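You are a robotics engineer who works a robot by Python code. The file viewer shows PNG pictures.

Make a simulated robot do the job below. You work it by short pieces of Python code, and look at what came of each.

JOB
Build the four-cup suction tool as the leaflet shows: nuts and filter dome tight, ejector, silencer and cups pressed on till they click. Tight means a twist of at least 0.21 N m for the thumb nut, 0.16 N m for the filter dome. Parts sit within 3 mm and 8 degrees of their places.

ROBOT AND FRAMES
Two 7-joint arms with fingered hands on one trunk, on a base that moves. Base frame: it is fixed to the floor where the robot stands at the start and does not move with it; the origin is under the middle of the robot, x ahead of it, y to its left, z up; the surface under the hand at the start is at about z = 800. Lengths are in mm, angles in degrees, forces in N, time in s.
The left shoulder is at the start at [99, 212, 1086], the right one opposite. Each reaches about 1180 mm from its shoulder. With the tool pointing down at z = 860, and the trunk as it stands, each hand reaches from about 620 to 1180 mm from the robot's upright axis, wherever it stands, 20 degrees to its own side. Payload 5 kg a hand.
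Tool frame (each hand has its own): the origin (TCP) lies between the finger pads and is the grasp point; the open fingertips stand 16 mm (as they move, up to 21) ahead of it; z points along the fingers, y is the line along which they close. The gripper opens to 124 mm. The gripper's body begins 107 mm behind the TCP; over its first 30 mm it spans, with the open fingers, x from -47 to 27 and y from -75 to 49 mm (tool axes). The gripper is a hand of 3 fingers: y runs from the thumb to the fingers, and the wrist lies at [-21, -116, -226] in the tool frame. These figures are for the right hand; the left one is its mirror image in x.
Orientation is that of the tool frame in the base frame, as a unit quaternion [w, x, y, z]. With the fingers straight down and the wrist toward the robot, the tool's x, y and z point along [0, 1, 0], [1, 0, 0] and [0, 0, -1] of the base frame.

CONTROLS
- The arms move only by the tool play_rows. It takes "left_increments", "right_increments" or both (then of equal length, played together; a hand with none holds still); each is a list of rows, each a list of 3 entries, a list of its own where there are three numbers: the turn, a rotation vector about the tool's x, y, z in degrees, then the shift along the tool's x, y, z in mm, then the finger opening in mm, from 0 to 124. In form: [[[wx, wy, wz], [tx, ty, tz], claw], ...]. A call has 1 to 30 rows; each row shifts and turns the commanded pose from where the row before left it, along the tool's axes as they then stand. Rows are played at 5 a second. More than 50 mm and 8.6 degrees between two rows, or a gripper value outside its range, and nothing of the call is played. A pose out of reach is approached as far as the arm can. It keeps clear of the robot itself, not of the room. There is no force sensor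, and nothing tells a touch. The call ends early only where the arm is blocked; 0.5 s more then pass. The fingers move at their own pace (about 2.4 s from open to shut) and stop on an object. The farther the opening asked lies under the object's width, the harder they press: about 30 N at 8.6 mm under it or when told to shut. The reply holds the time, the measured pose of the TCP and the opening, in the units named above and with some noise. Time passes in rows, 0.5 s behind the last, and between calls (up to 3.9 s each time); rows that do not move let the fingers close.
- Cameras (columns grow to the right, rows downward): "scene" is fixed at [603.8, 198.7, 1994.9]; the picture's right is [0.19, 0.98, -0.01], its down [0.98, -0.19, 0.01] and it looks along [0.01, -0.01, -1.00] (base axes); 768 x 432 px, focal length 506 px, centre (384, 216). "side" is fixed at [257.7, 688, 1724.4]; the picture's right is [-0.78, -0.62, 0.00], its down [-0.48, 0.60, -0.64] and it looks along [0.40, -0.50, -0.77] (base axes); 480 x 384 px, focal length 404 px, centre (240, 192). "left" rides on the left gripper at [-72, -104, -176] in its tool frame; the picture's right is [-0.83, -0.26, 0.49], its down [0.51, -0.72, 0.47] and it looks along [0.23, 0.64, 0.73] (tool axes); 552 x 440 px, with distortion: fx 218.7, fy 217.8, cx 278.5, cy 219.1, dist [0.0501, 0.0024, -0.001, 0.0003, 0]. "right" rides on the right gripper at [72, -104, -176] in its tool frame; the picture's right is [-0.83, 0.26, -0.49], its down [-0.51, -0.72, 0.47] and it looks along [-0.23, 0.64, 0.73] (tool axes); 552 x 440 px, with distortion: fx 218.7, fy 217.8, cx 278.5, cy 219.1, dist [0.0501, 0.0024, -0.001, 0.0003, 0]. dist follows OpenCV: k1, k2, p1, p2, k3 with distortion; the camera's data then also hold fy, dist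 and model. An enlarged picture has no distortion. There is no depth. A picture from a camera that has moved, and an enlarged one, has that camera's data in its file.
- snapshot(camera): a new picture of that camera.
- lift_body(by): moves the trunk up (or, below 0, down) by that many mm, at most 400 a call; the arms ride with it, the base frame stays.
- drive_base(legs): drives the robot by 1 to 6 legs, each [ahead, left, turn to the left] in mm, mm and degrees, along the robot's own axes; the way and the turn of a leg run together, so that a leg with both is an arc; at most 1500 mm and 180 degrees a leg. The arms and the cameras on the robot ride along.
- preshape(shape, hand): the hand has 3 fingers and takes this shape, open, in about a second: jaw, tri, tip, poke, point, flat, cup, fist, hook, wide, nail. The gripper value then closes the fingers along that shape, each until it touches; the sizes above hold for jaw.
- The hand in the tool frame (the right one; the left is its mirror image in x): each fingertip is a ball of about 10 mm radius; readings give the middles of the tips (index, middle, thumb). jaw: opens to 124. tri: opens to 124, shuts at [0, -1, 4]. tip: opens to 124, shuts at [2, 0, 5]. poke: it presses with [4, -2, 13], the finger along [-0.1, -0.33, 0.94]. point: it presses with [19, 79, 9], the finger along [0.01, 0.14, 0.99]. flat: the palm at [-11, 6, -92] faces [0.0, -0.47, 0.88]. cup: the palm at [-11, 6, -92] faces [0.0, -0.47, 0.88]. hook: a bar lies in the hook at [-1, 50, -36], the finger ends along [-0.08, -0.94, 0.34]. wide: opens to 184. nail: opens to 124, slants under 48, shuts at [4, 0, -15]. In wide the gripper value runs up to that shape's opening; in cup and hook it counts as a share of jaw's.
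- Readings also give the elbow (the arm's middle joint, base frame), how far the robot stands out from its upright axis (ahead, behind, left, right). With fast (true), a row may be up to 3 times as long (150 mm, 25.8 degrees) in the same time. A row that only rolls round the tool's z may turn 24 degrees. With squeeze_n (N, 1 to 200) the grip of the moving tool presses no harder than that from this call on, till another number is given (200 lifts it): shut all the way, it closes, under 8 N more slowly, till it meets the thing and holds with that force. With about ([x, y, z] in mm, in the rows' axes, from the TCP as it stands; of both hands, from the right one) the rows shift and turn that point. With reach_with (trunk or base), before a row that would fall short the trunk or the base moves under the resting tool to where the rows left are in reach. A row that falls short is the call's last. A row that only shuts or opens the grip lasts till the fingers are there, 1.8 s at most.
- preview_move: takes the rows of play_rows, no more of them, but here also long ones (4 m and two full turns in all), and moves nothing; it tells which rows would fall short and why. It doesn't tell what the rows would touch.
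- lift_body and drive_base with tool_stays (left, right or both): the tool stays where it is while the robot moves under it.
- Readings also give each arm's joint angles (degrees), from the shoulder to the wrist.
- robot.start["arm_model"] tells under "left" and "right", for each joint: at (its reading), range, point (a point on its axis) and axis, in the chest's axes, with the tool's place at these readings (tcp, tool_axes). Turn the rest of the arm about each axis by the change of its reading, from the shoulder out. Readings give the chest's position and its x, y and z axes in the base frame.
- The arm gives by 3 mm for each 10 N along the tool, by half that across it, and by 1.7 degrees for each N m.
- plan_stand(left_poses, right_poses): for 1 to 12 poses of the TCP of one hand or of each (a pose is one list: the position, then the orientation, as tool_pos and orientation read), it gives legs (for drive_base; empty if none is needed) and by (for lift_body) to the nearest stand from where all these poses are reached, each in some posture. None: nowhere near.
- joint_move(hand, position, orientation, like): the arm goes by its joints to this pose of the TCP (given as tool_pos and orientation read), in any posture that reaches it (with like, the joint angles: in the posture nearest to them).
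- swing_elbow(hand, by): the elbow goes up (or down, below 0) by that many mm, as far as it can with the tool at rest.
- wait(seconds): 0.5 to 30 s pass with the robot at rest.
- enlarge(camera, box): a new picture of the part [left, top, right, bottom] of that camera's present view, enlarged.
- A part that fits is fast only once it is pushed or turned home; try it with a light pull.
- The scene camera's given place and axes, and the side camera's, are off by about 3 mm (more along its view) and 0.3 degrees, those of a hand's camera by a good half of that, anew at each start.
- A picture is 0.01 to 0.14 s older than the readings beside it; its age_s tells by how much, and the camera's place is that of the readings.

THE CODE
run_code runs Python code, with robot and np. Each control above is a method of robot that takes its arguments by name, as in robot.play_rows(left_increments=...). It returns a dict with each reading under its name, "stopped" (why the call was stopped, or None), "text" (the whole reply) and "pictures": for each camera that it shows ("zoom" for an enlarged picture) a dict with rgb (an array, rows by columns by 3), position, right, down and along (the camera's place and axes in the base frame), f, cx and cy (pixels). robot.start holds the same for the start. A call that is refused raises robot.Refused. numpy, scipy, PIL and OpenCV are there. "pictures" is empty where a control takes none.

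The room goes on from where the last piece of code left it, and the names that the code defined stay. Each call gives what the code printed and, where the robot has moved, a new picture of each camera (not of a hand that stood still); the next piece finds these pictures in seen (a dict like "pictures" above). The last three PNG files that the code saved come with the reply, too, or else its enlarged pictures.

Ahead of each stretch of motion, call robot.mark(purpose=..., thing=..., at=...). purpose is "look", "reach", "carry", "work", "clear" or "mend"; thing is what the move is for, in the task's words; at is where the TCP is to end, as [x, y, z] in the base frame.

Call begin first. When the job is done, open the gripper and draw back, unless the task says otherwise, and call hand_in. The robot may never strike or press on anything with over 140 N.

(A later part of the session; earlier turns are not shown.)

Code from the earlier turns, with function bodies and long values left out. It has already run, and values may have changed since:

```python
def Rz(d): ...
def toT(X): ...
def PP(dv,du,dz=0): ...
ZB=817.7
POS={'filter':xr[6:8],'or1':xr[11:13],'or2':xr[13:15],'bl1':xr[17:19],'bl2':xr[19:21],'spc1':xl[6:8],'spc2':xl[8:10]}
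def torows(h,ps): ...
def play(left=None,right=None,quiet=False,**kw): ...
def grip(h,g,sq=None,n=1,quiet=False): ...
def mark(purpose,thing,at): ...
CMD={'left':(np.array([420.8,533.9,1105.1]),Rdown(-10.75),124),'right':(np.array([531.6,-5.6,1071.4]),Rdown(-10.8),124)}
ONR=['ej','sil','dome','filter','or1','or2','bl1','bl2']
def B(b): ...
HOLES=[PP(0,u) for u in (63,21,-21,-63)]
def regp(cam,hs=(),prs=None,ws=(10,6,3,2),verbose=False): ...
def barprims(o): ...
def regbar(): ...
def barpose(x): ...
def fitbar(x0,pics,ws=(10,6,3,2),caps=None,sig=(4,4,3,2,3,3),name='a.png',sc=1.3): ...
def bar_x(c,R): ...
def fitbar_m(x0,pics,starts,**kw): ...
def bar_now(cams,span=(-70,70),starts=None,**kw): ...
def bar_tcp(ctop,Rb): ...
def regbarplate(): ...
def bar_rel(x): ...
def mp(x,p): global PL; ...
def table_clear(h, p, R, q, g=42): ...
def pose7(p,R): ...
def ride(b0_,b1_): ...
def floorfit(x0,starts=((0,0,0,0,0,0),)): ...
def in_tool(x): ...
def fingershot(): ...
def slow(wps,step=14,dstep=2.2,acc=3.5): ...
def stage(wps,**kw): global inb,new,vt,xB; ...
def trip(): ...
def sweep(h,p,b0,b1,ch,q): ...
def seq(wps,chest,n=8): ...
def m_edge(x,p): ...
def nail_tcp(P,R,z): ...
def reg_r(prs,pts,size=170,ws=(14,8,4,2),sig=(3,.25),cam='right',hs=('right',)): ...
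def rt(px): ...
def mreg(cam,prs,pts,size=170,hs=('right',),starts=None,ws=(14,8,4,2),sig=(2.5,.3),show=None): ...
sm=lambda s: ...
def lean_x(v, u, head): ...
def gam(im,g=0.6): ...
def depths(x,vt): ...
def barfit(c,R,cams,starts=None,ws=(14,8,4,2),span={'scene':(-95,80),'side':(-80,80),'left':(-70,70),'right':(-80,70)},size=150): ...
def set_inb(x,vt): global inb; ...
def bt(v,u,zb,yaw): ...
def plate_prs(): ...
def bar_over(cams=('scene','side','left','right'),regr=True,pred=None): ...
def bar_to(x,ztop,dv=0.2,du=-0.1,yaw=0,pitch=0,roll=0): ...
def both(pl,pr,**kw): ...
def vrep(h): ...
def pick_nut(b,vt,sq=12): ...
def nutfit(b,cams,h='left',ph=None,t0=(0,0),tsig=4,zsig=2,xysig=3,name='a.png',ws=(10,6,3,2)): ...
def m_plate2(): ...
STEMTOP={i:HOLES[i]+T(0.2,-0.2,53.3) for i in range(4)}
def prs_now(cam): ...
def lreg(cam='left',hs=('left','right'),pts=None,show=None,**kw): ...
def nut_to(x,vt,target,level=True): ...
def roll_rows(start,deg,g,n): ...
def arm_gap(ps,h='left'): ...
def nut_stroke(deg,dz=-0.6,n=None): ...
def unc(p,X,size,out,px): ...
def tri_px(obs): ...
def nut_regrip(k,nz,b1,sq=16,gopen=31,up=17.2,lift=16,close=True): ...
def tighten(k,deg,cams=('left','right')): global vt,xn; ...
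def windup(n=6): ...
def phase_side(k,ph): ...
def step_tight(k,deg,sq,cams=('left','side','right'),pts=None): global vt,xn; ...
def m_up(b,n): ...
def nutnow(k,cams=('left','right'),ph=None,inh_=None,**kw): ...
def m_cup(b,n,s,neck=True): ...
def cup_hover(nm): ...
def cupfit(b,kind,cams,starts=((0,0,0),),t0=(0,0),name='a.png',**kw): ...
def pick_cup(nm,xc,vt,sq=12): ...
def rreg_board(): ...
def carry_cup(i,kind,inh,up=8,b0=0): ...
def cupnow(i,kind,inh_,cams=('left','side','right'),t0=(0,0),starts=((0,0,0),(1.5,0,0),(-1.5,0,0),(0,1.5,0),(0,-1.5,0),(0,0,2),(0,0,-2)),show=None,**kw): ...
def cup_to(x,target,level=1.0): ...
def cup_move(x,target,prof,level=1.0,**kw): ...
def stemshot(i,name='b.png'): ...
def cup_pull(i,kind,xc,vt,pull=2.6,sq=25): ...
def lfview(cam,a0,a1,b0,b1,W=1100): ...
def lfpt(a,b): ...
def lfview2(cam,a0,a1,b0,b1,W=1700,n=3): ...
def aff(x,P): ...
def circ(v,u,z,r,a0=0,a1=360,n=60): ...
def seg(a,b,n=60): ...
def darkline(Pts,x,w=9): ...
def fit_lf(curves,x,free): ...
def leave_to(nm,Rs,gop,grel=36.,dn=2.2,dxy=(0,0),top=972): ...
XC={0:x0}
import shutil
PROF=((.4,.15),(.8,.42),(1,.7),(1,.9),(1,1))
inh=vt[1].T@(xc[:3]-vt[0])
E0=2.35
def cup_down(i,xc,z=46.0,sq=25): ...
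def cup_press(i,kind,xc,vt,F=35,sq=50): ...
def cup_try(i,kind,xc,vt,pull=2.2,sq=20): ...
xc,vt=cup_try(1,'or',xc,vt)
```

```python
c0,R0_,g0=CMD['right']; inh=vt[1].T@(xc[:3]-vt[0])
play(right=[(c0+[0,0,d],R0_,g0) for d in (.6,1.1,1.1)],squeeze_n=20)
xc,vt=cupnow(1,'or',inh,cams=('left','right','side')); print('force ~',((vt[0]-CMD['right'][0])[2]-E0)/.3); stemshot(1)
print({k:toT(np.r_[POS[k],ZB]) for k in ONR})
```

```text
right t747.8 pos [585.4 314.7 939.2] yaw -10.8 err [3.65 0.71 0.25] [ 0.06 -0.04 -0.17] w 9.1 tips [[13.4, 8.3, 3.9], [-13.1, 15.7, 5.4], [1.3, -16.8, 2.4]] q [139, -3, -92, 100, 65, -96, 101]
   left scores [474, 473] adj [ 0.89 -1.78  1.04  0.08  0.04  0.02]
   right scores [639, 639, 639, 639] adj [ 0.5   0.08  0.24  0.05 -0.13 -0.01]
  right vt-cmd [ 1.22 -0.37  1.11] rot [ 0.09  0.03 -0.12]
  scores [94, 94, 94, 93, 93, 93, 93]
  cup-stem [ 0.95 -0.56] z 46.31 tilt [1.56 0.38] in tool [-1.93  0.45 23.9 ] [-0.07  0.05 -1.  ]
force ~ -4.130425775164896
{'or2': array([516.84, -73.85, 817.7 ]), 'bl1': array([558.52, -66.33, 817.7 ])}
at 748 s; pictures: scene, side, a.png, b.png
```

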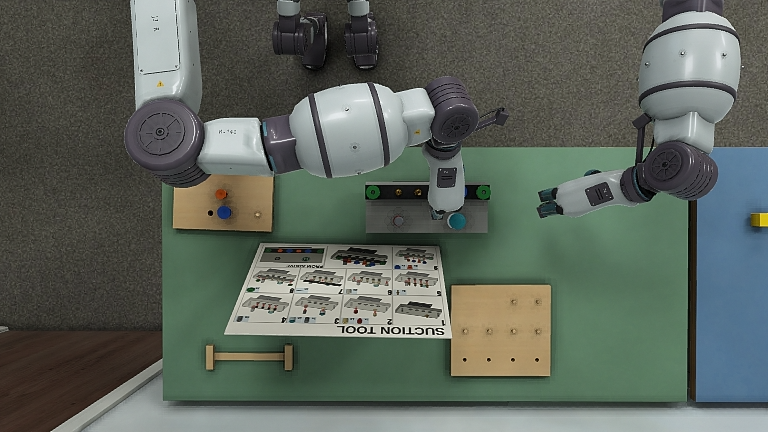

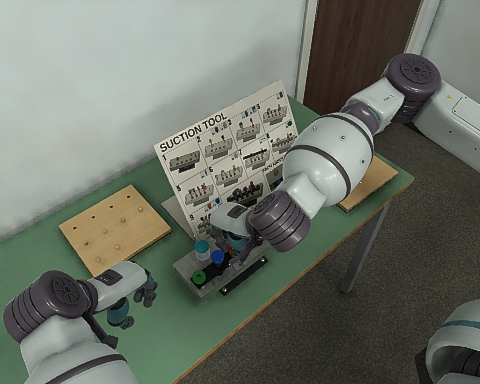

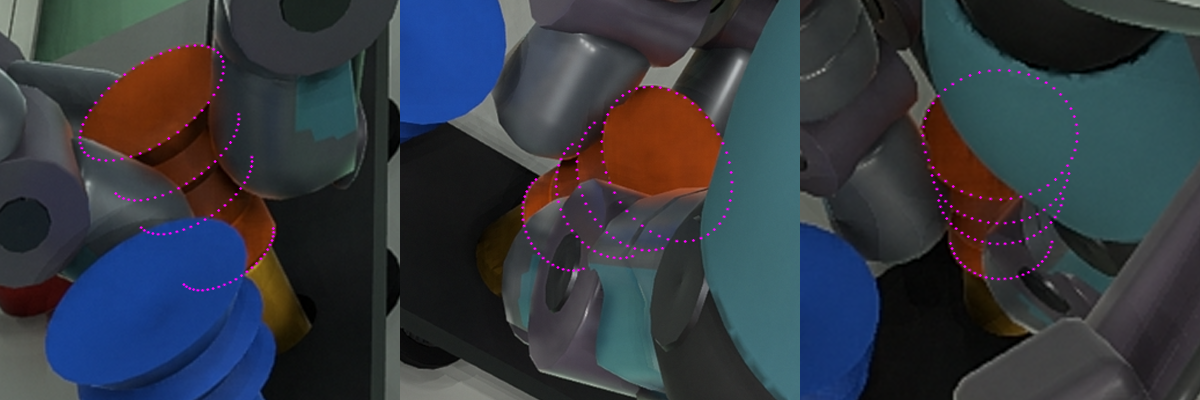

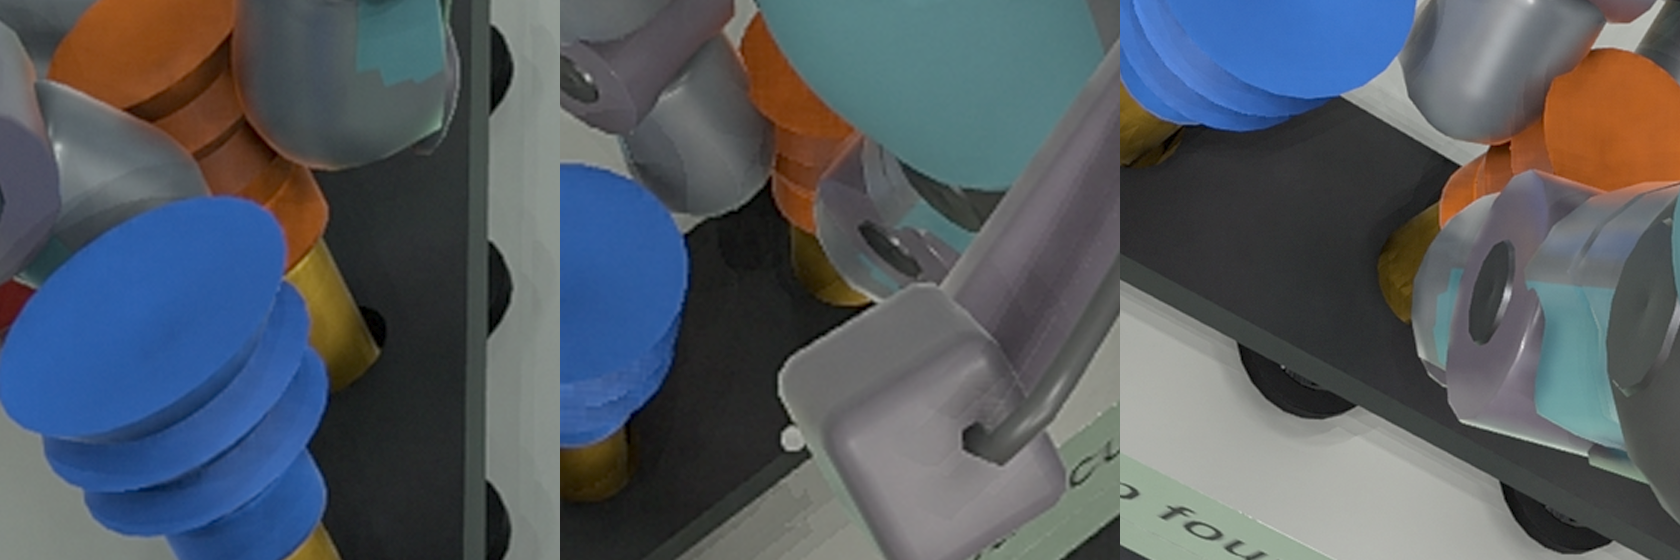

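```python
for b in (60,70,-45):
    try:
        pre,ps,goal=leave_to('bl1',B(b),42.,grel=32.,dn=2.8,dxy=(-.8,0))
        print(robot.preview_move(right_increments=torows('right',(pre+ps)[:30]))['text'][:900])
    except Exception as e: print(b,e)
```

```text
[[513, 416, 945], [513, 416, 954], [513, 413, 962], [513, 395, 968], [513, 358, 971], [512, 319, 970], [511, 280, 969], [510, 241, 967], [509, 202, 966], [510, 165, 963], [515, 139, 958], [522, 113, 952], [528, 88, 946], [534, 62, 939], [540, 36, 933], [546, 10, 927], [552, -16, 921], [556, -35, 914], [557, -42, 908], [558, -49, 901], [558, -54, 892], [558, -58, 884], [558, -63, 875], [558, -67, 867]]
  n 27 clear (np.float64(66.7), 26, 4) | every row is in reach right fingertips at the last pose, as now bent (base frame): [[533.0, -155.0, 864.0], [5
every row is in reach
right fingertips at the last pose, as now bent (base frame): [[533.0, -155.0, 864.0], [557.0, -167.0, 863.0], [526.0, -181.0, 865.0]]
[[513, 416, 945], [513, 416, 954], [513, 413, 962], [513, 393, 969], [513, 355, 971], [512, 316, 970], [511, 276, 969], [510, 237, 967], [509, 197, 966], [511, 163, 963], [515, 140, 958], [521, 118, 953], [526, 95, 947], [531, 73, 942], [536, 50, 937], [542, 27, 931], [547, 5, 926], [552, -18, 921], [556, -35, 914], [557, -42, 908], [558, -49, 901], [558, -54, 893], [558, -58, 884], [558, -63, 875], [558, -67, 867]]
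  n 28 clear (np.float64(69.2), 27, 4) | every row is in reach right fingertips at the last pose, as now bent (base frame): [[530.0, -156.0, 864.0], [5
every row is in reach
right fingertips at the last pose, as now bent (base frame): [[530.0, -156.0, 864.0], [556.0, -163.0, 863.0], [528.0, -183.0, 865.0]]
[[513, 416, 945], [513, 416, 953], [513, 413, 962], [513, 395, 968], [513, 359, 971], [512, 320, 970], [511, 281, 969], [510, 242, 967], [509, 203, 966], [511, 165, 963], [518, 130, 956], [526, 96, 947], [534, 62, 939], [542, 28, 931], [550, -7, 923], [556, -32, 915], [557, -41, 908], [558, -47, 900], [558, -52, 892], [558, -57, 883], [558, -61, 875], [558, -65, 867]]
  n 25 clear (np.float64(96.4), 17, 3) | every row is in reach right fingertips at the last pose, as now bent (base frame): [[553.0, -167.0, 864.0], [5
every row is in reach
right fingertips at the last pose, as now bent (base frame): [[553.0, -167.0, 864.0], [536.0, -188.0, 863.0], [530.0, -154.0, 865.0]]
at 748 s; pictures: scene, side
```

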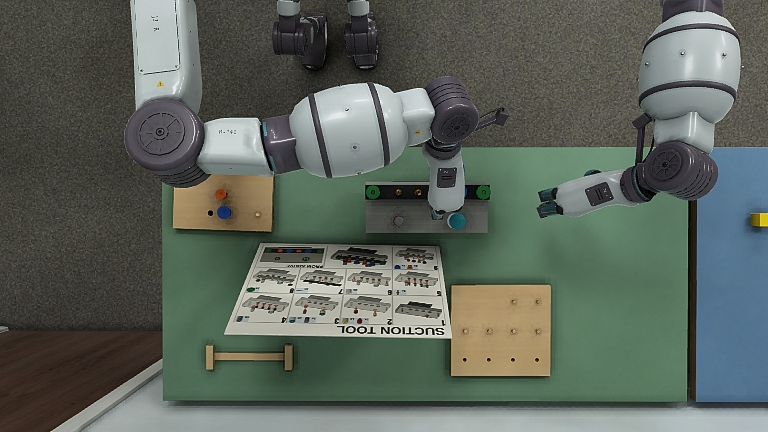

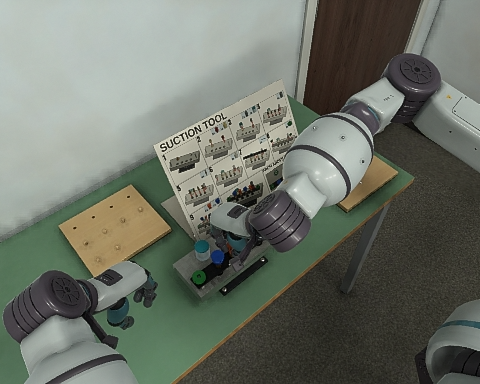

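```python
pre,ps,goal=leave_to('bl1',B(65),42.,grel=32.,dn=2.8,dxy=(-.8,0))
mark('clear','orange cup',ps[2][0]); play(right=pre)
mark('reach','blue cup',goal-[0,0,24]); play(right=ps)
xc,vt=cup_hover('bl1'); shutil.copy('a.png','b.png')
lreg('left',pts=[PP(25,-90,10),PP(25,70,10)],starts=[np.array([0,-1.3,1.4]),np.zeros(3)])
x1=cupfit(np.r_[STEMTOP[1][:2],915.7],'or',('left','side','scene'),starts=((0,0,0),(1,0,0),(0,1,0),(0,0,1.5),(0,0,-1.5)),zsig=2,tsig=4)
print('cup1',toT(x1[:3]-STEMTOP[1])[:2],x1[2]-870,x1[3:5]); XC[1]=x1
```

```text
[[513, 416, 945], [513, 416, 953], [513, 413, 961], [513, 397, 968], [513, 361, 971], [512, 322, 970], [511, 284, 969], [510, 245, 968], [509, 207, 966], [510, 169, 964], [514, 145, 959], [520, 121, 954], [525, 98, 948], [531, 74, 942], [536, 51, 937], [542, 27, 931], [547, 3, 926], [553, -20, 920], [556, -36, 913], [557, -43, 908], [558, -49, 900], [558, -54, 892], [558, -59, 883], [558, -63, 875], [558, -67, 867]]
  n 28 clear (np.float64(67.7), 27, 4) | every row is in reach right fingertips at the last pose, as now bent (base frame): [[531.0, -155.0, 863.0], [5
right t749.6 pos [583.7 314.4 939. ] yaw -10.9 err [2.75 0.41 2.85] [ 0.12 -0.29 -0.25] w 30.4 tips [[13.2, 25.9, 5.0], [-13.2, 26.1, 5.4], [-0.1, -27.9, 3.6]] q [139, -3, -92, 101, 64, -96, 102]
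right t755.1 pos [ 537.3 -170.3  868.8] yaw 54.3 err [ 1.72 -0.84  1.9 ] [ 0.04 -0.25 -0.05] w 41.1 tips [[12.6, 31.7, 5.1], [-11.6, 31.3, 4.2], [-0.3, -31.9, 4.2]] q [123, 64, -86, 116, 99, -55, -16]
   right scores [253, 253, 253] adj [-2.18 -0.97  0.68  0.16 -0.06  0.1 ]
  right vt-cmd [ 1.01 -0.11  1.03] rot [ 0.24 -0.31 -0.01]
  scores [178]
  cup [0.01 0.   0.  ] in tool [ 0.66  0.35 50.23]
   left scores [509, 509] adj [ 0.54 -1.9   0.64  0.06  0.07  0.  ]
  scores [227, 227, 227, 226, 226]
cup1 [-0.16 -0.09] 46.13106128819186 [-0.1   0.25]
at 755 s; pictures: scene, right, side, b.png, a.png
```

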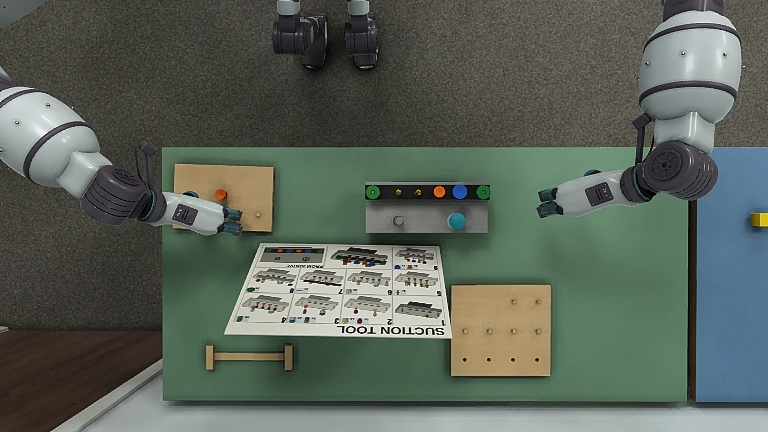

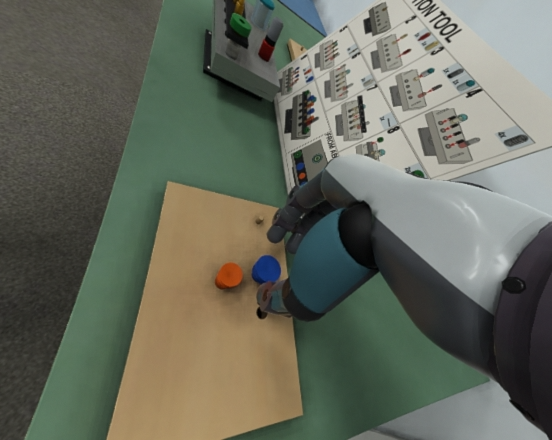

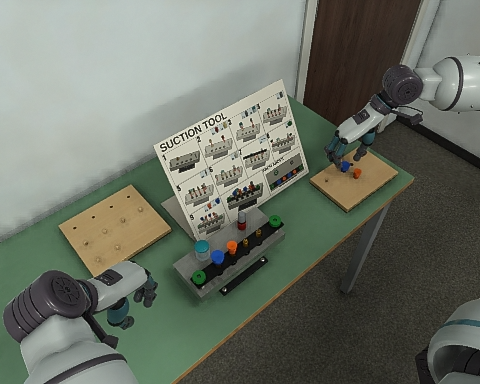

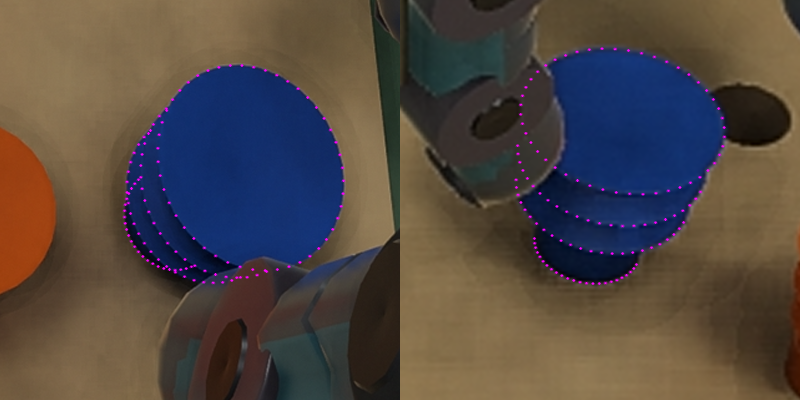

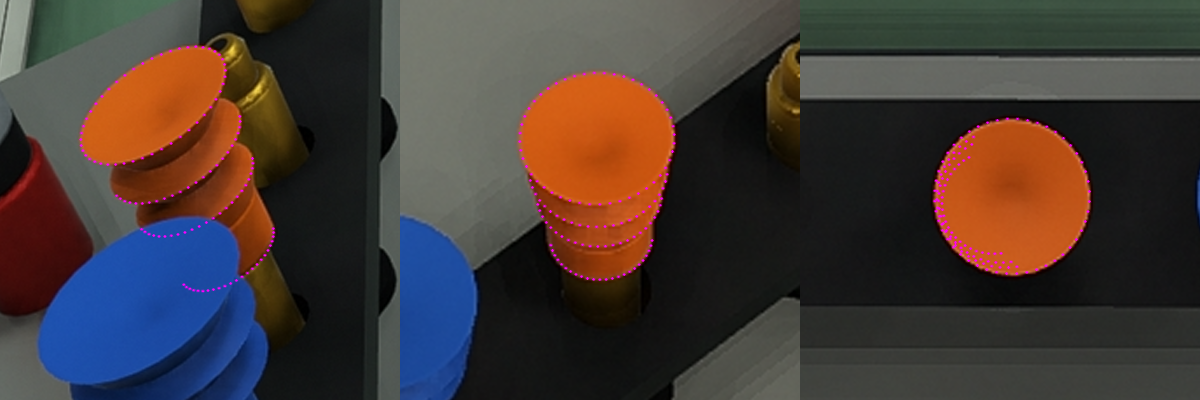

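```python
xc,vt=pick_cup('bl1',xc,vt,sq=12); grip('right',0,n=2)
```

```text
move [ -1.     0.11 -25.03]
(np.float64(57.3), 5, 4)
right t757.8 pos [ 536.8 -169.4  841.8] yaw 54.4 err [ 2.18 -0.24 -0.07] [ 0.05 -0.13  0.06] w 20.0 tips [[12.8, 17.8, 4.9], [-12.2, 20.1, 5.5], [0.0, -20.8, 2.6]] q [123, 64, -89, 116, 98, -54, -16]
   right scores [132, 132, 132] adj [-0.94 -0.06  0.27  0.08 -0.02  0.01]
  right vt-cmd [ 0.85 -0.41  0.01] rot [ 0.06  0.01 -0.01]
  scores [138, 138, 138, 138, 138]
  cup [-0.13 -0.7   0.85] [1.39 0.07] in tool [-0.67  0.78 23.33] [-0.01 -0.02 -1.  ]
right t758.8 pos [ 536.8 -169.3  841.9] yaw 54.4 err [ 2.18 -0.14  0.03] [ 0.05 -0.13  0.06] w 18.0 tips [[12.8, 17.8, 4.9], [-12.2, 20.1, 5.5], [0.0, -20.8, 2.6]] q [123, 64, -89, 116, 98, -54, -16]
at 759 s; pictures: scene, right, side, a.png
```

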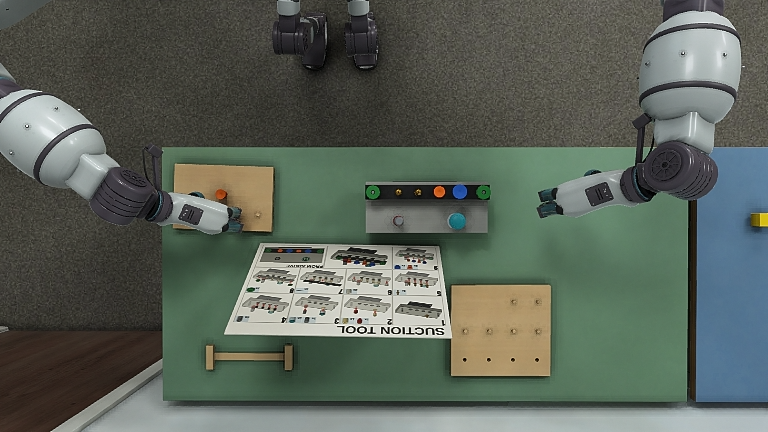

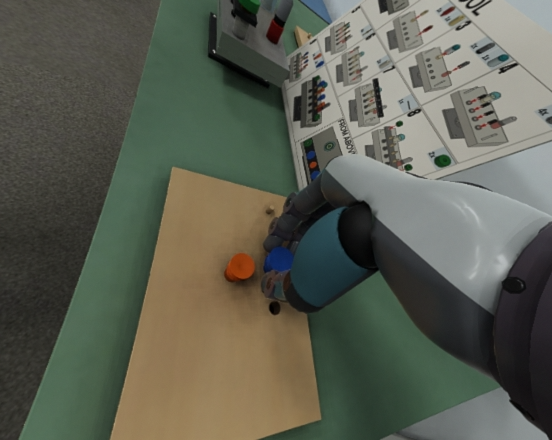

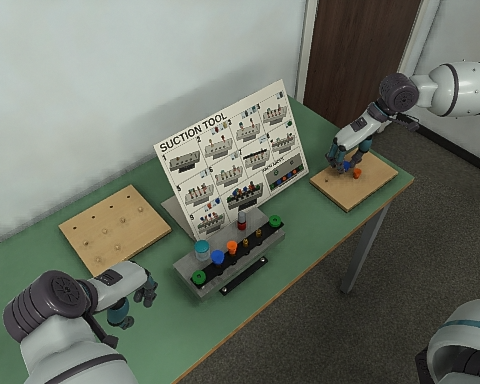

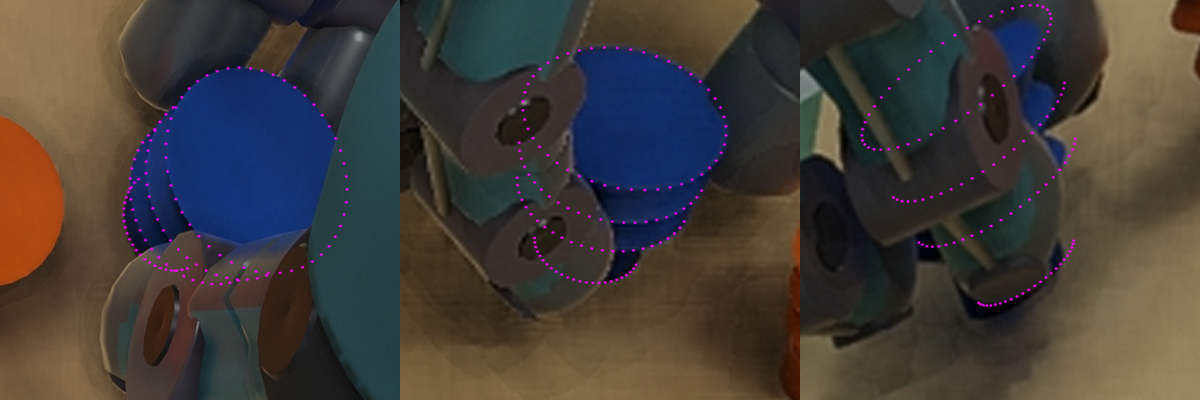

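```python
inh=np.array([-.6,.3,24.3])
carry_cup(2,'bl',inh,up=7)
xc,vt=cupnow(2,'bl',inh,cams=('left','right','side')); print('E0 now',(vt[0]-CMD['right'][0])[2]); stemshot(2)
```

```text
[[557, -67, 849], [556, -66, 857], [553, -62, 878], [548, -49, 908], [544, -29, 919], [541, -4, 926], [537, 21, 932], [533, 46, 939], [530, 70, 945], [526, 95, 952], [522, 120, 959], [518, 145, 965], [516, 170, 970], [515, 204, 972], [515, 239, 972], [515, 273, 972], [515, 308, 972], [515, 342, 972], [515, 361, 971], [515, 366, 966], [515, 369, 960], [515, 373, 955]]
  n 22 clear (np.float64(76.2), 0, 4) | every row is in reach right fingertips at the last pose, as now bent (base frame): [[597.0, 280.0, 951.0], [59
arm gap 197.49178403594124
right t763.6 pos [577.8 270.1 954.6] yaw -10.9 err [ 2.9  -0.63 -0.27] [-0.19 -0.31 -0.17] w 19.4 tips [[12.0, 16.4, 5.8], [-13.2, 18.4, 4.4], [0.0, -20.8, 2.6]] q [139, 4, -90, 106, 66, -95, 101]
   left scores [517, 517] adj [ 0.98 -1.7   0.98  0.08  0.01  0.02]
   right scores [395, 394, 394, 394] adj [-0.84 -1.7   0.21  0.    0.03 -0.07]
  right vt-cmd [ 1.38 -0.68  0.15] rot [-0.1  -0.26 -0.11]
  scores [198, 197, 197, 197, 197, 197, 87]
  cup-stem [ 1.94 -1.25] z 62.28 tilt [ 0.11 -1.26] in tool [-1.15  0.76 22.74] [-0.01 -0.02 -1.  ]
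E0 now 0.1510289881287008
at 764 s; pictures: scene, right, side, a.png, b.png
```

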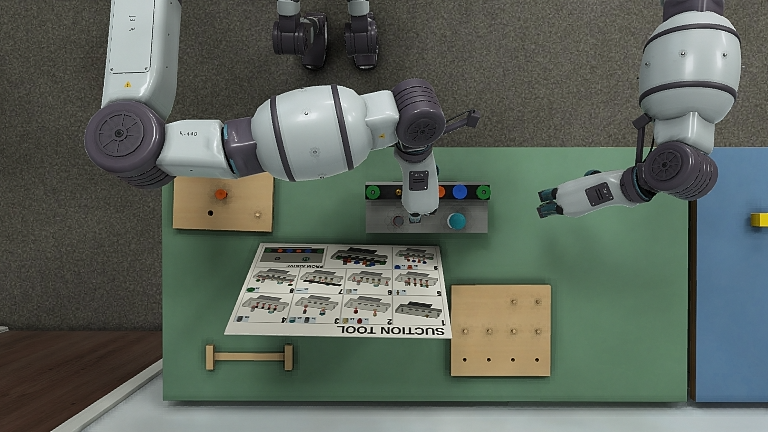

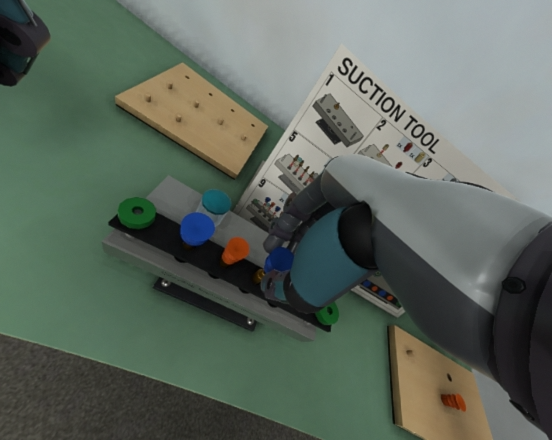

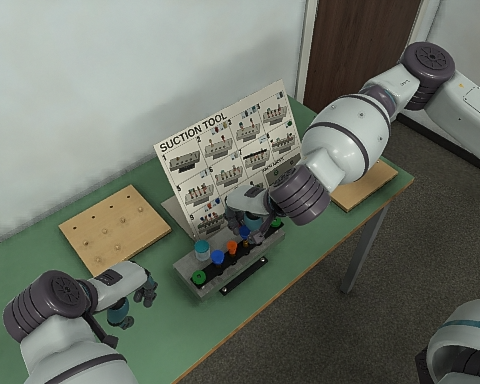

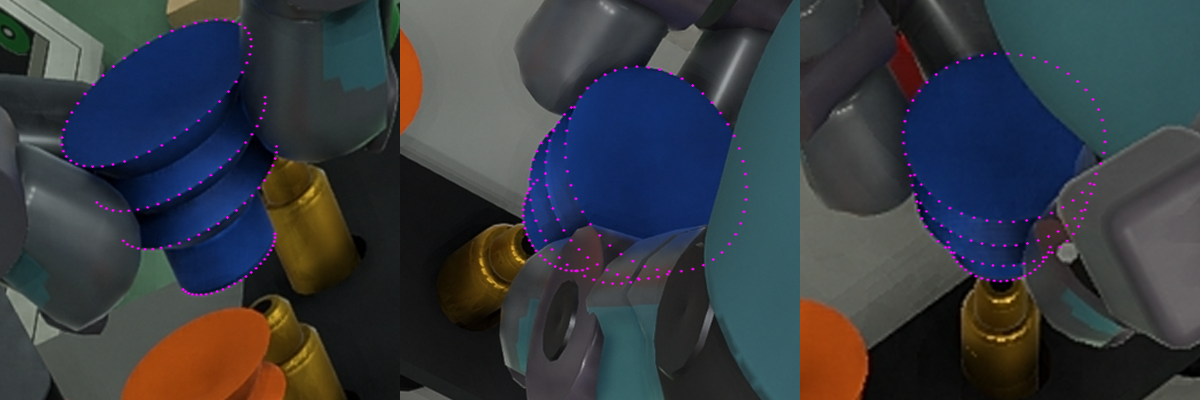

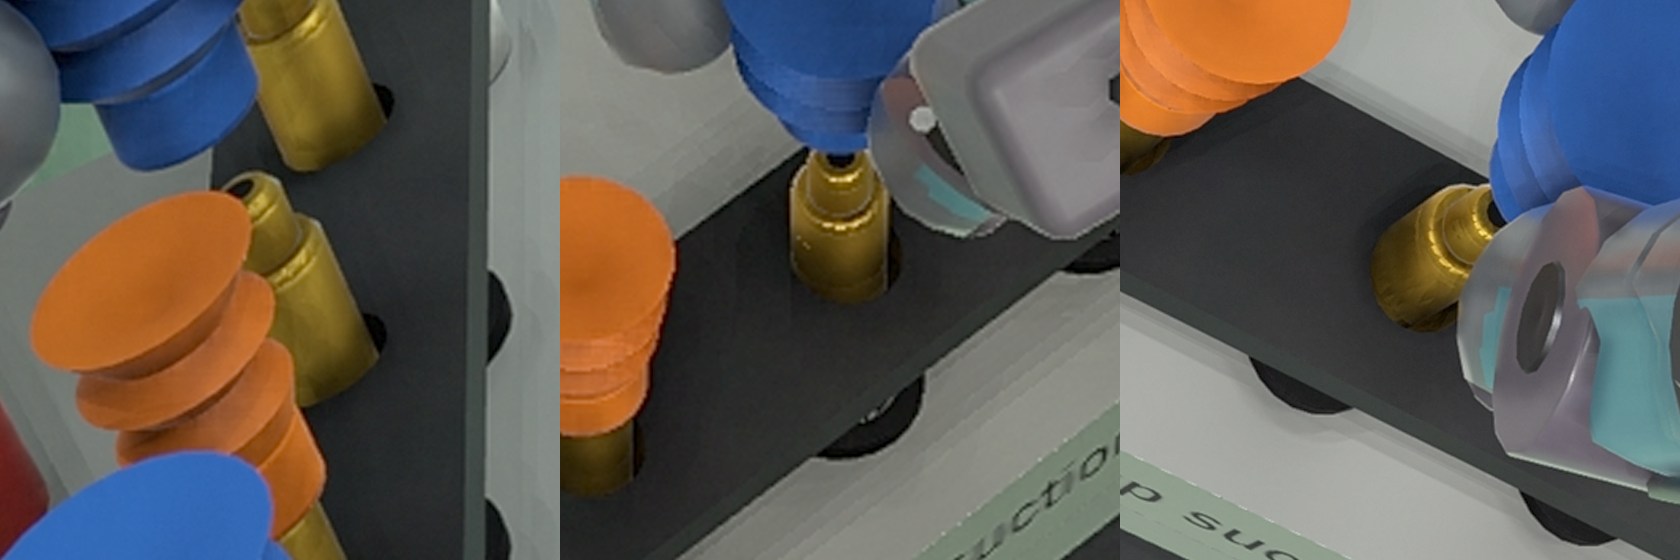

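```python
inh=vt[1].T@(xc[:3]-vt[0])
cup_move(xc,STEMTOP[2]+[0,0,1.8],PROF,level=.9)
xc,vt=cupnow(2,'bl',inh,cams=('left','right','side')); print('E0 now',(vt[0]-CMD['right'][0])[2]); stemshot(2); print(toT(STEMTOP[2]-HOLES[2]),toT(STEMTOP[3]-HOLES[3]))
```

```text
right t764.7 pos [575.4 273.2 948.3] yaw -10.7 err [1.73 0.84 0.32] [ 0.16 -0.49 -0.01] w 19.4 tips [[12.0, 16.4, 5.8], [-13.2, 18.4, 4.4], [0.0, -20.8, 2.6]] q [138, 4, -90, 106, 66, -95, 101]
   left scores [512, 512] adj [ 1.03 -1.78  1.06  0.08  0.02  0.02]
   right scores [394, 394, 394, 394] adj [-0.9  -0.52 -0.69  0.02 -0.02  0.01]
  right vt-cmd [ 1.45 -0.27  1.2 ] rot [ 0.24 -0.34 -0.09]
  scores [183, 183, 183, 183, 183, 183, 183]
  cup-stem [0.29 0.48] z 56.03 tilt [ 0.45 -0.23] in tool [-1.21  0.98 23.15] [-0.01 -0.02 -1.  ]
E0 now 1.2015343518994541
[-0.06  0.22 53.57] [ 0.02 -0.34 53.55]
at 765 s; pictures: scene, right, side, a.png, b.png
```

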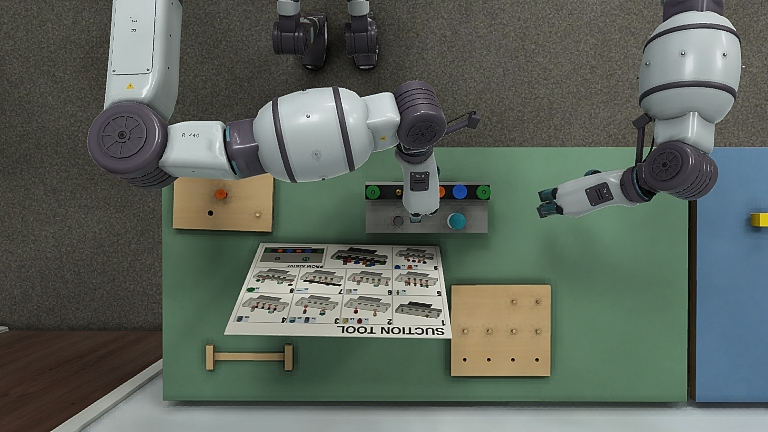

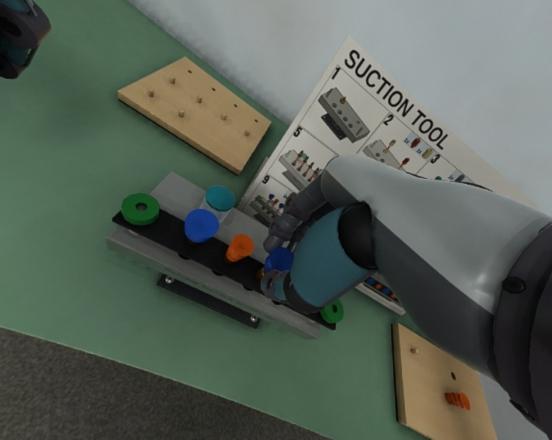

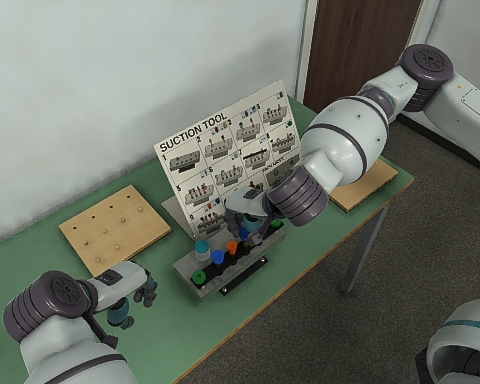

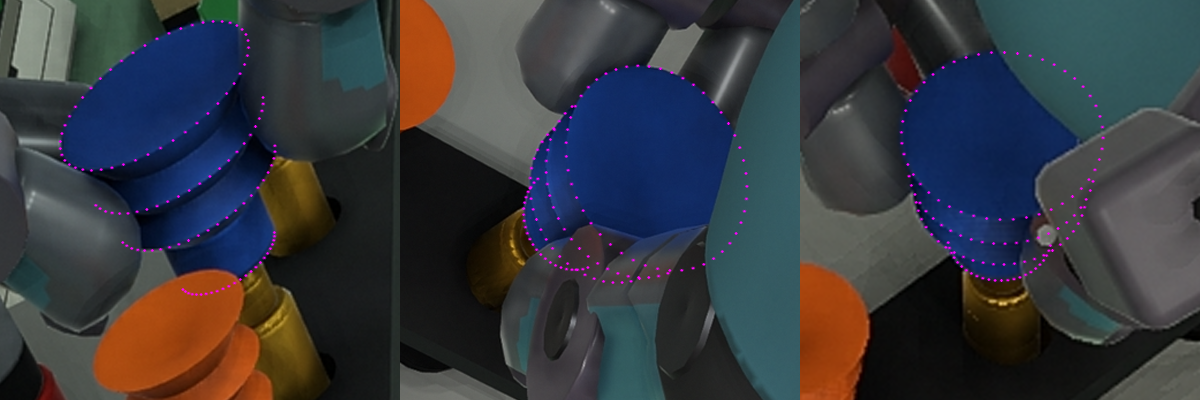

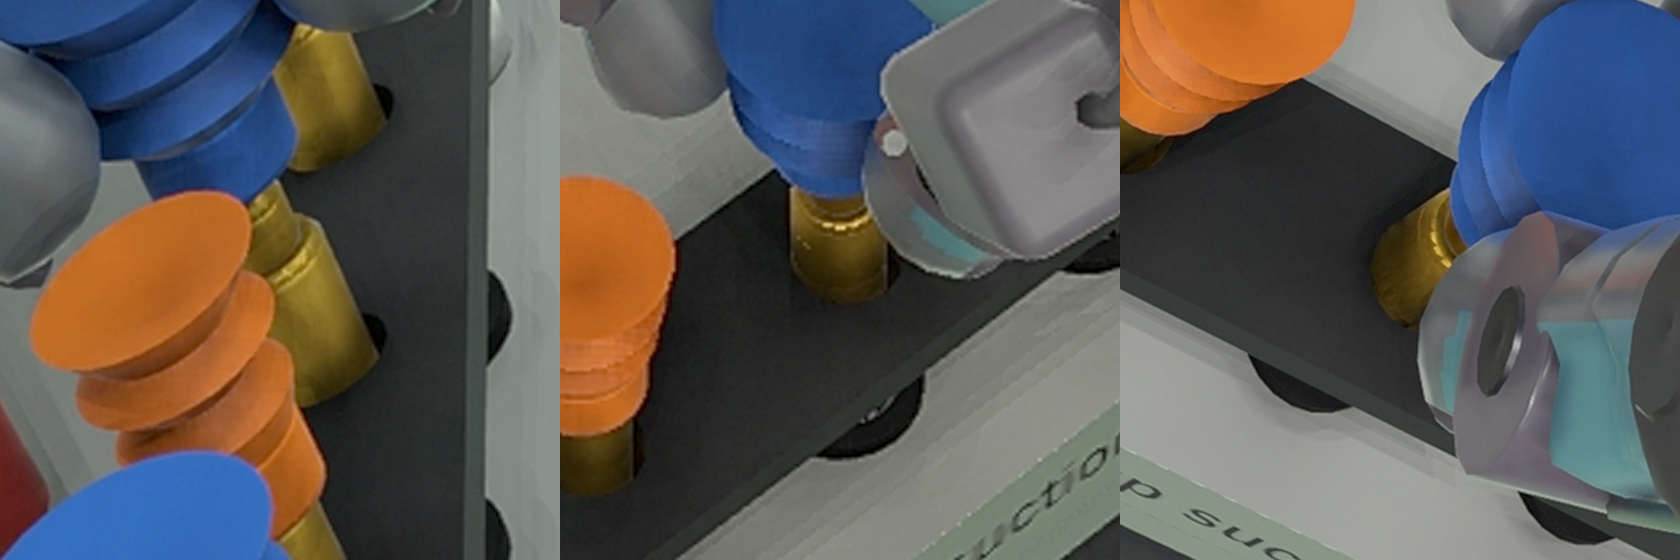

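```python
inh=vt[1].T@(xc[:3]-vt[0]); E0=1.3
cup_down(2,xc)
xc,vt=cupnow(2,'bl',inh,cams=('left','right','side')); print('force ~',((vt[0]-CMD['right'][0])[2]-E0)/.3); stemshot(2)
```

```text
right t766.5 pos [575.9 272.1 939.5] yaw -10.9 err [2.54 0.03 1.55] [ 0.12 -0.05 -0.17] w 17.3 tips [[12.0, 16.4, 5.8], [-12.9, 19.6, 5.1], [0.2, -19.8, 2.8]] q [138, 3, -91, 106, 66, -95, 101]
   left scores [500, 500] adj [ 0.97 -1.75  1.02  0.08  0.02  0.01]
   right scores [389, 388, 388, 387] adj [-1.32 -0.13 -0.88  0.07 -0.08 -0.01]
  right vt-cmd [ 0.8  -0.47  1.79] rot [ 0.21 -0.01 -0.09]
  scores [180, 180, 179, 178, 178, 178, 178]
  cup-stem [-0.51 -0.16] z 46.38 tilt [0.63 0.91] in tool [-1.13  1.26 23.35] [-0.02 -0.   -1.  ]
force ~ 1.6438860269721922
at 767 s; pictures: scene, right, side, a.png, b.png
```

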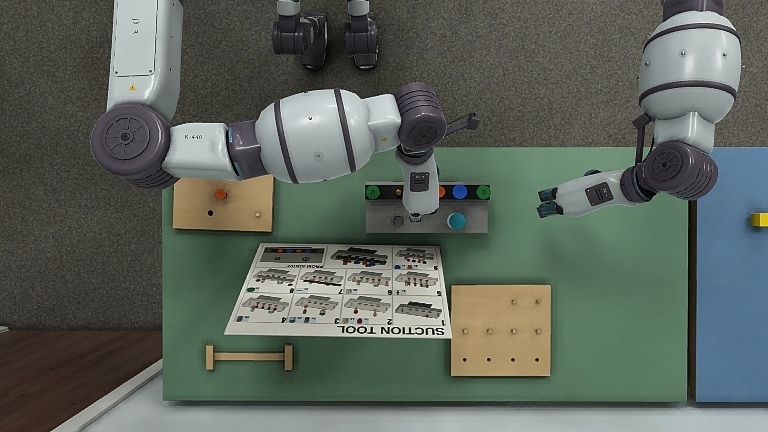

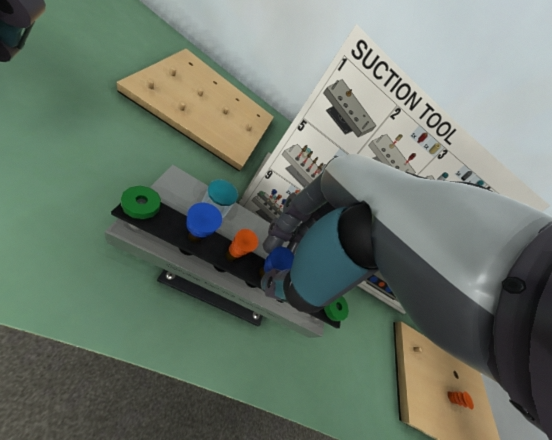

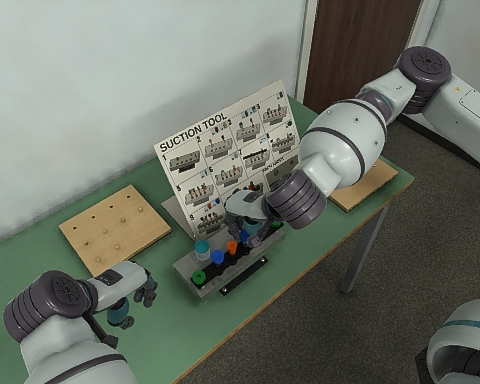

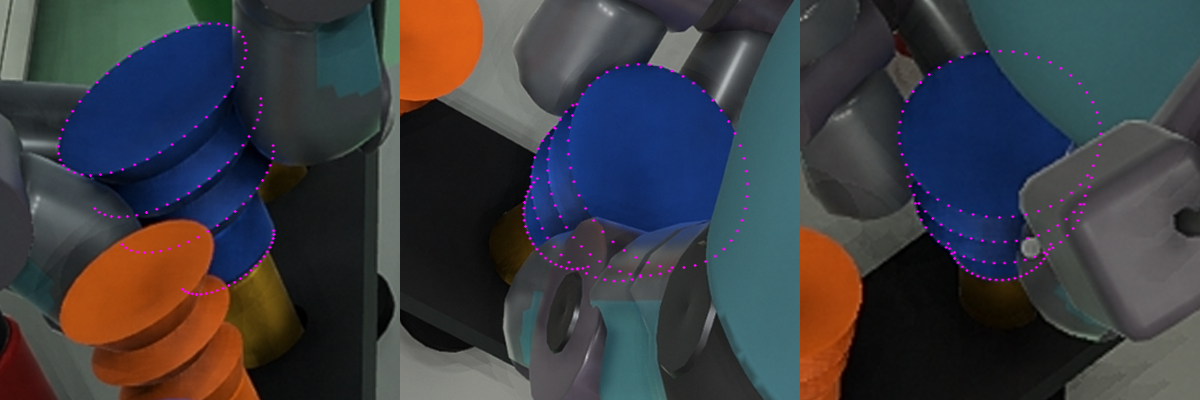

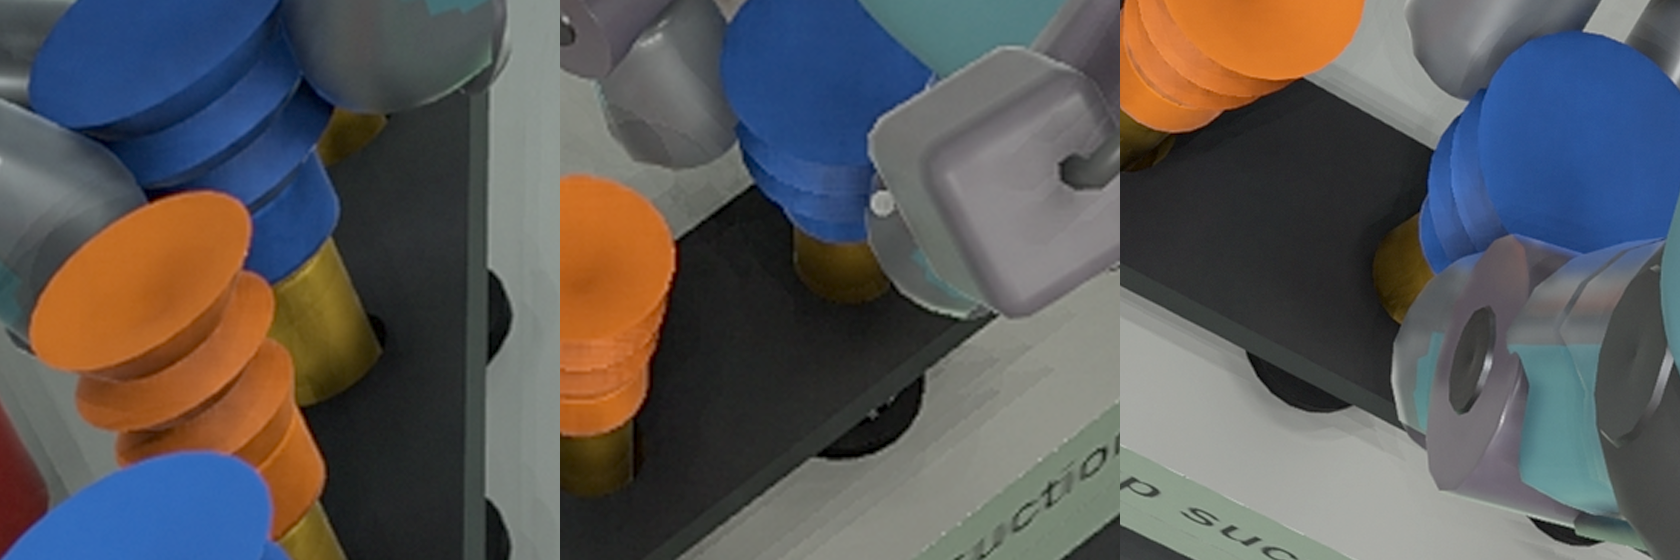

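```python
xc,vt=cup_press(2,'bl',xc,vt)
```

```text
right t768.2 pos [574.7 273.5 937.4] yaw -10.9 err [ 1.34  1.43 11.09] [ 0.24 -0.55 -0.17] w 17.6 tips [[12.9, 16.1, 4.4], [-13.5, 19.0, 3.8], [0.1, -18.7, 3.7]] q [139, 3, -92, 106, 67, -94, 102]
   left scores [503, 503] adj [ 0.61 -2.21  0.65  0.04  0.05  0.05]
   right scores [378, 377, 377, 377] adj [-0.78 -0.43  0.4   0.04 -0.04 -0.  ]
  right vt-cmd [ 0.36 -0.39 11.29] rot [ 0.3  -0.52 -0.1 ]
  scores [165, 165, 165, 165, 165, 165, 164]
  cup-stem [-0.6  -0.26] z 45.62 tilt [ 0.11 -0.43] in tool [-1.4   1.4  21.98] [-0.01 -0.02 -1.  ]
force ~ 33.311728315496644
at 768 s; pictures: scene, side, a.png, b.png
```

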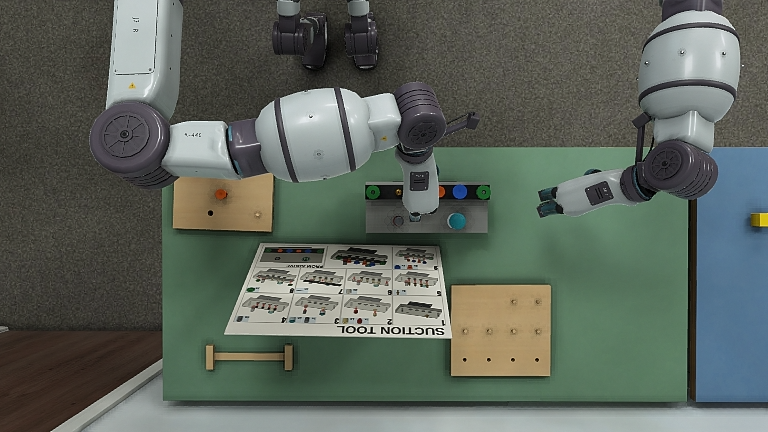

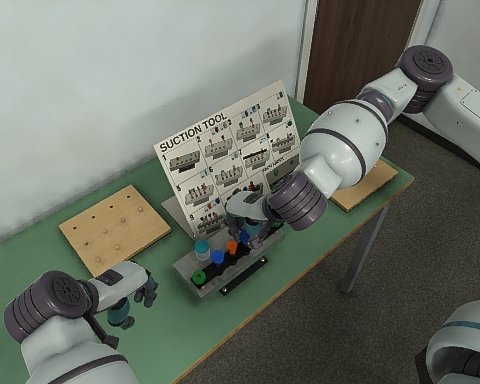

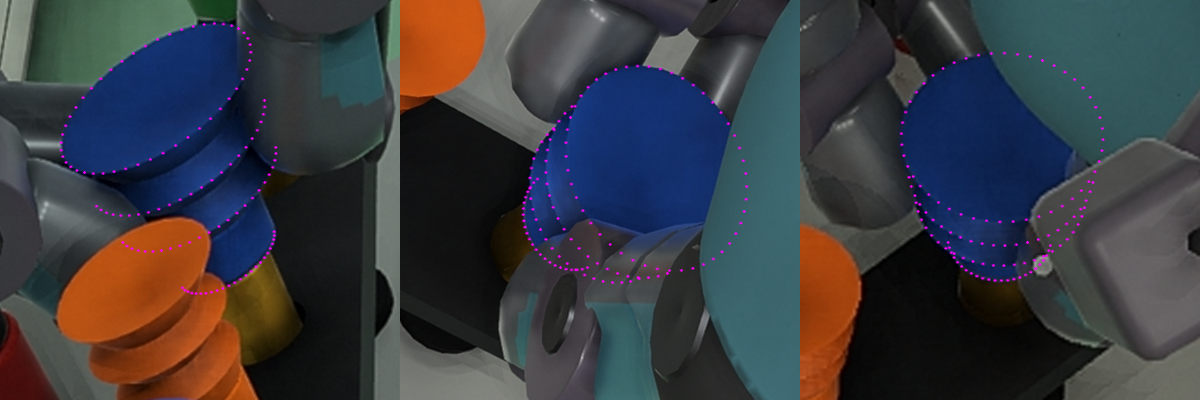

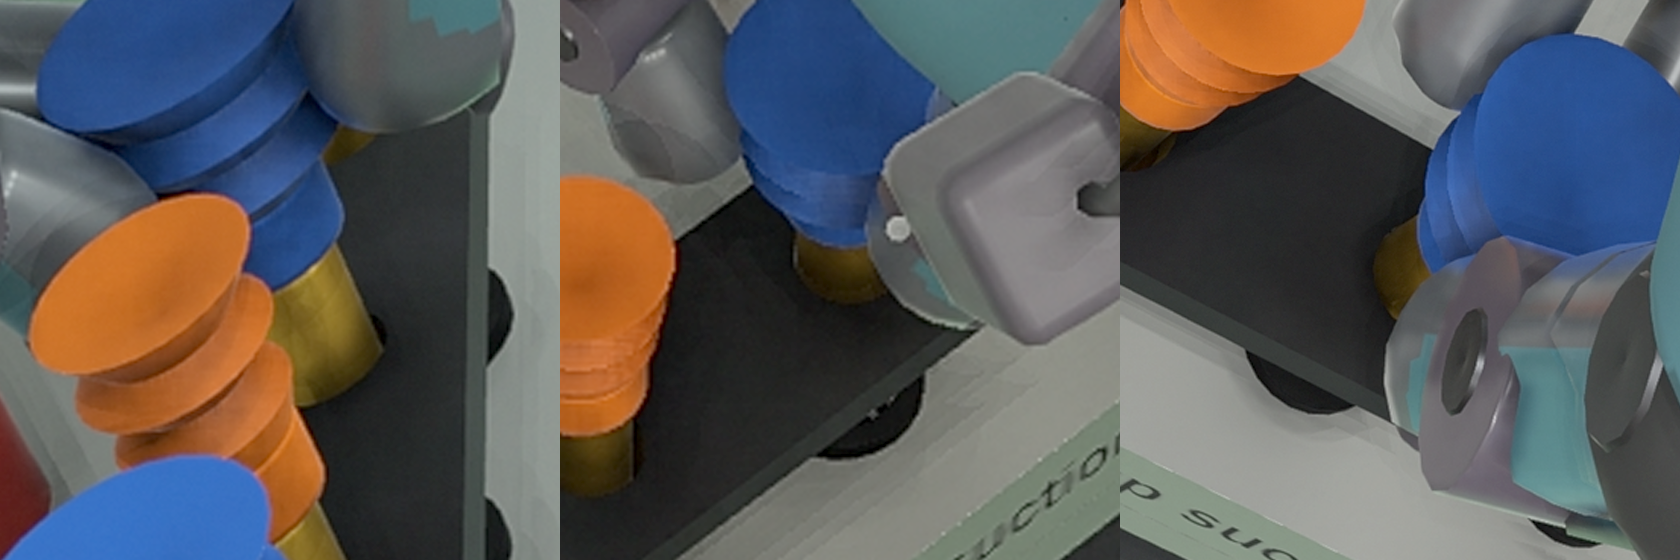

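```python
xc,vt=cup_try(2,'bl',xc,vt,pull=2.6)
```

```text
right t770.0 pos [574.7 271.4 938.5] yaw -10.7 err [ 1.34 -0.67 -0.41] [ 0.03 -0.13 -0.01] w 17.7 tips [[13.3, 17.2, 5.0], [-12.8, 18.7, 4.1], [0.3, -19.9, 2.7]] q [139, 3, -91, 106, 67, -94, 101]
   left scores [503, 503] adj [ 0.28 -1.13  0.76  0.01 -0.04 -0.01]
   right scores [364, 364, 364, 362] adj [-0.84  0.15 -0.18  0.06  0.03  0.04]
  right vt-cmd [ 1.13 -0.19  0.02] rot [ 0.12 -0.11 -0.12]
  scores [182, 181, 181, 180, 180, 180, 180]
  cup-stem [ 0.01 -0.01] z 45.99 tilt [0.01 0.47] in tool [-1.24  1.4  22.93] [-0.01 -0.01 -1.  ]
force ~ -4.250107602459215
at 770 s; pictures: scene, side, a.png, b.png
```

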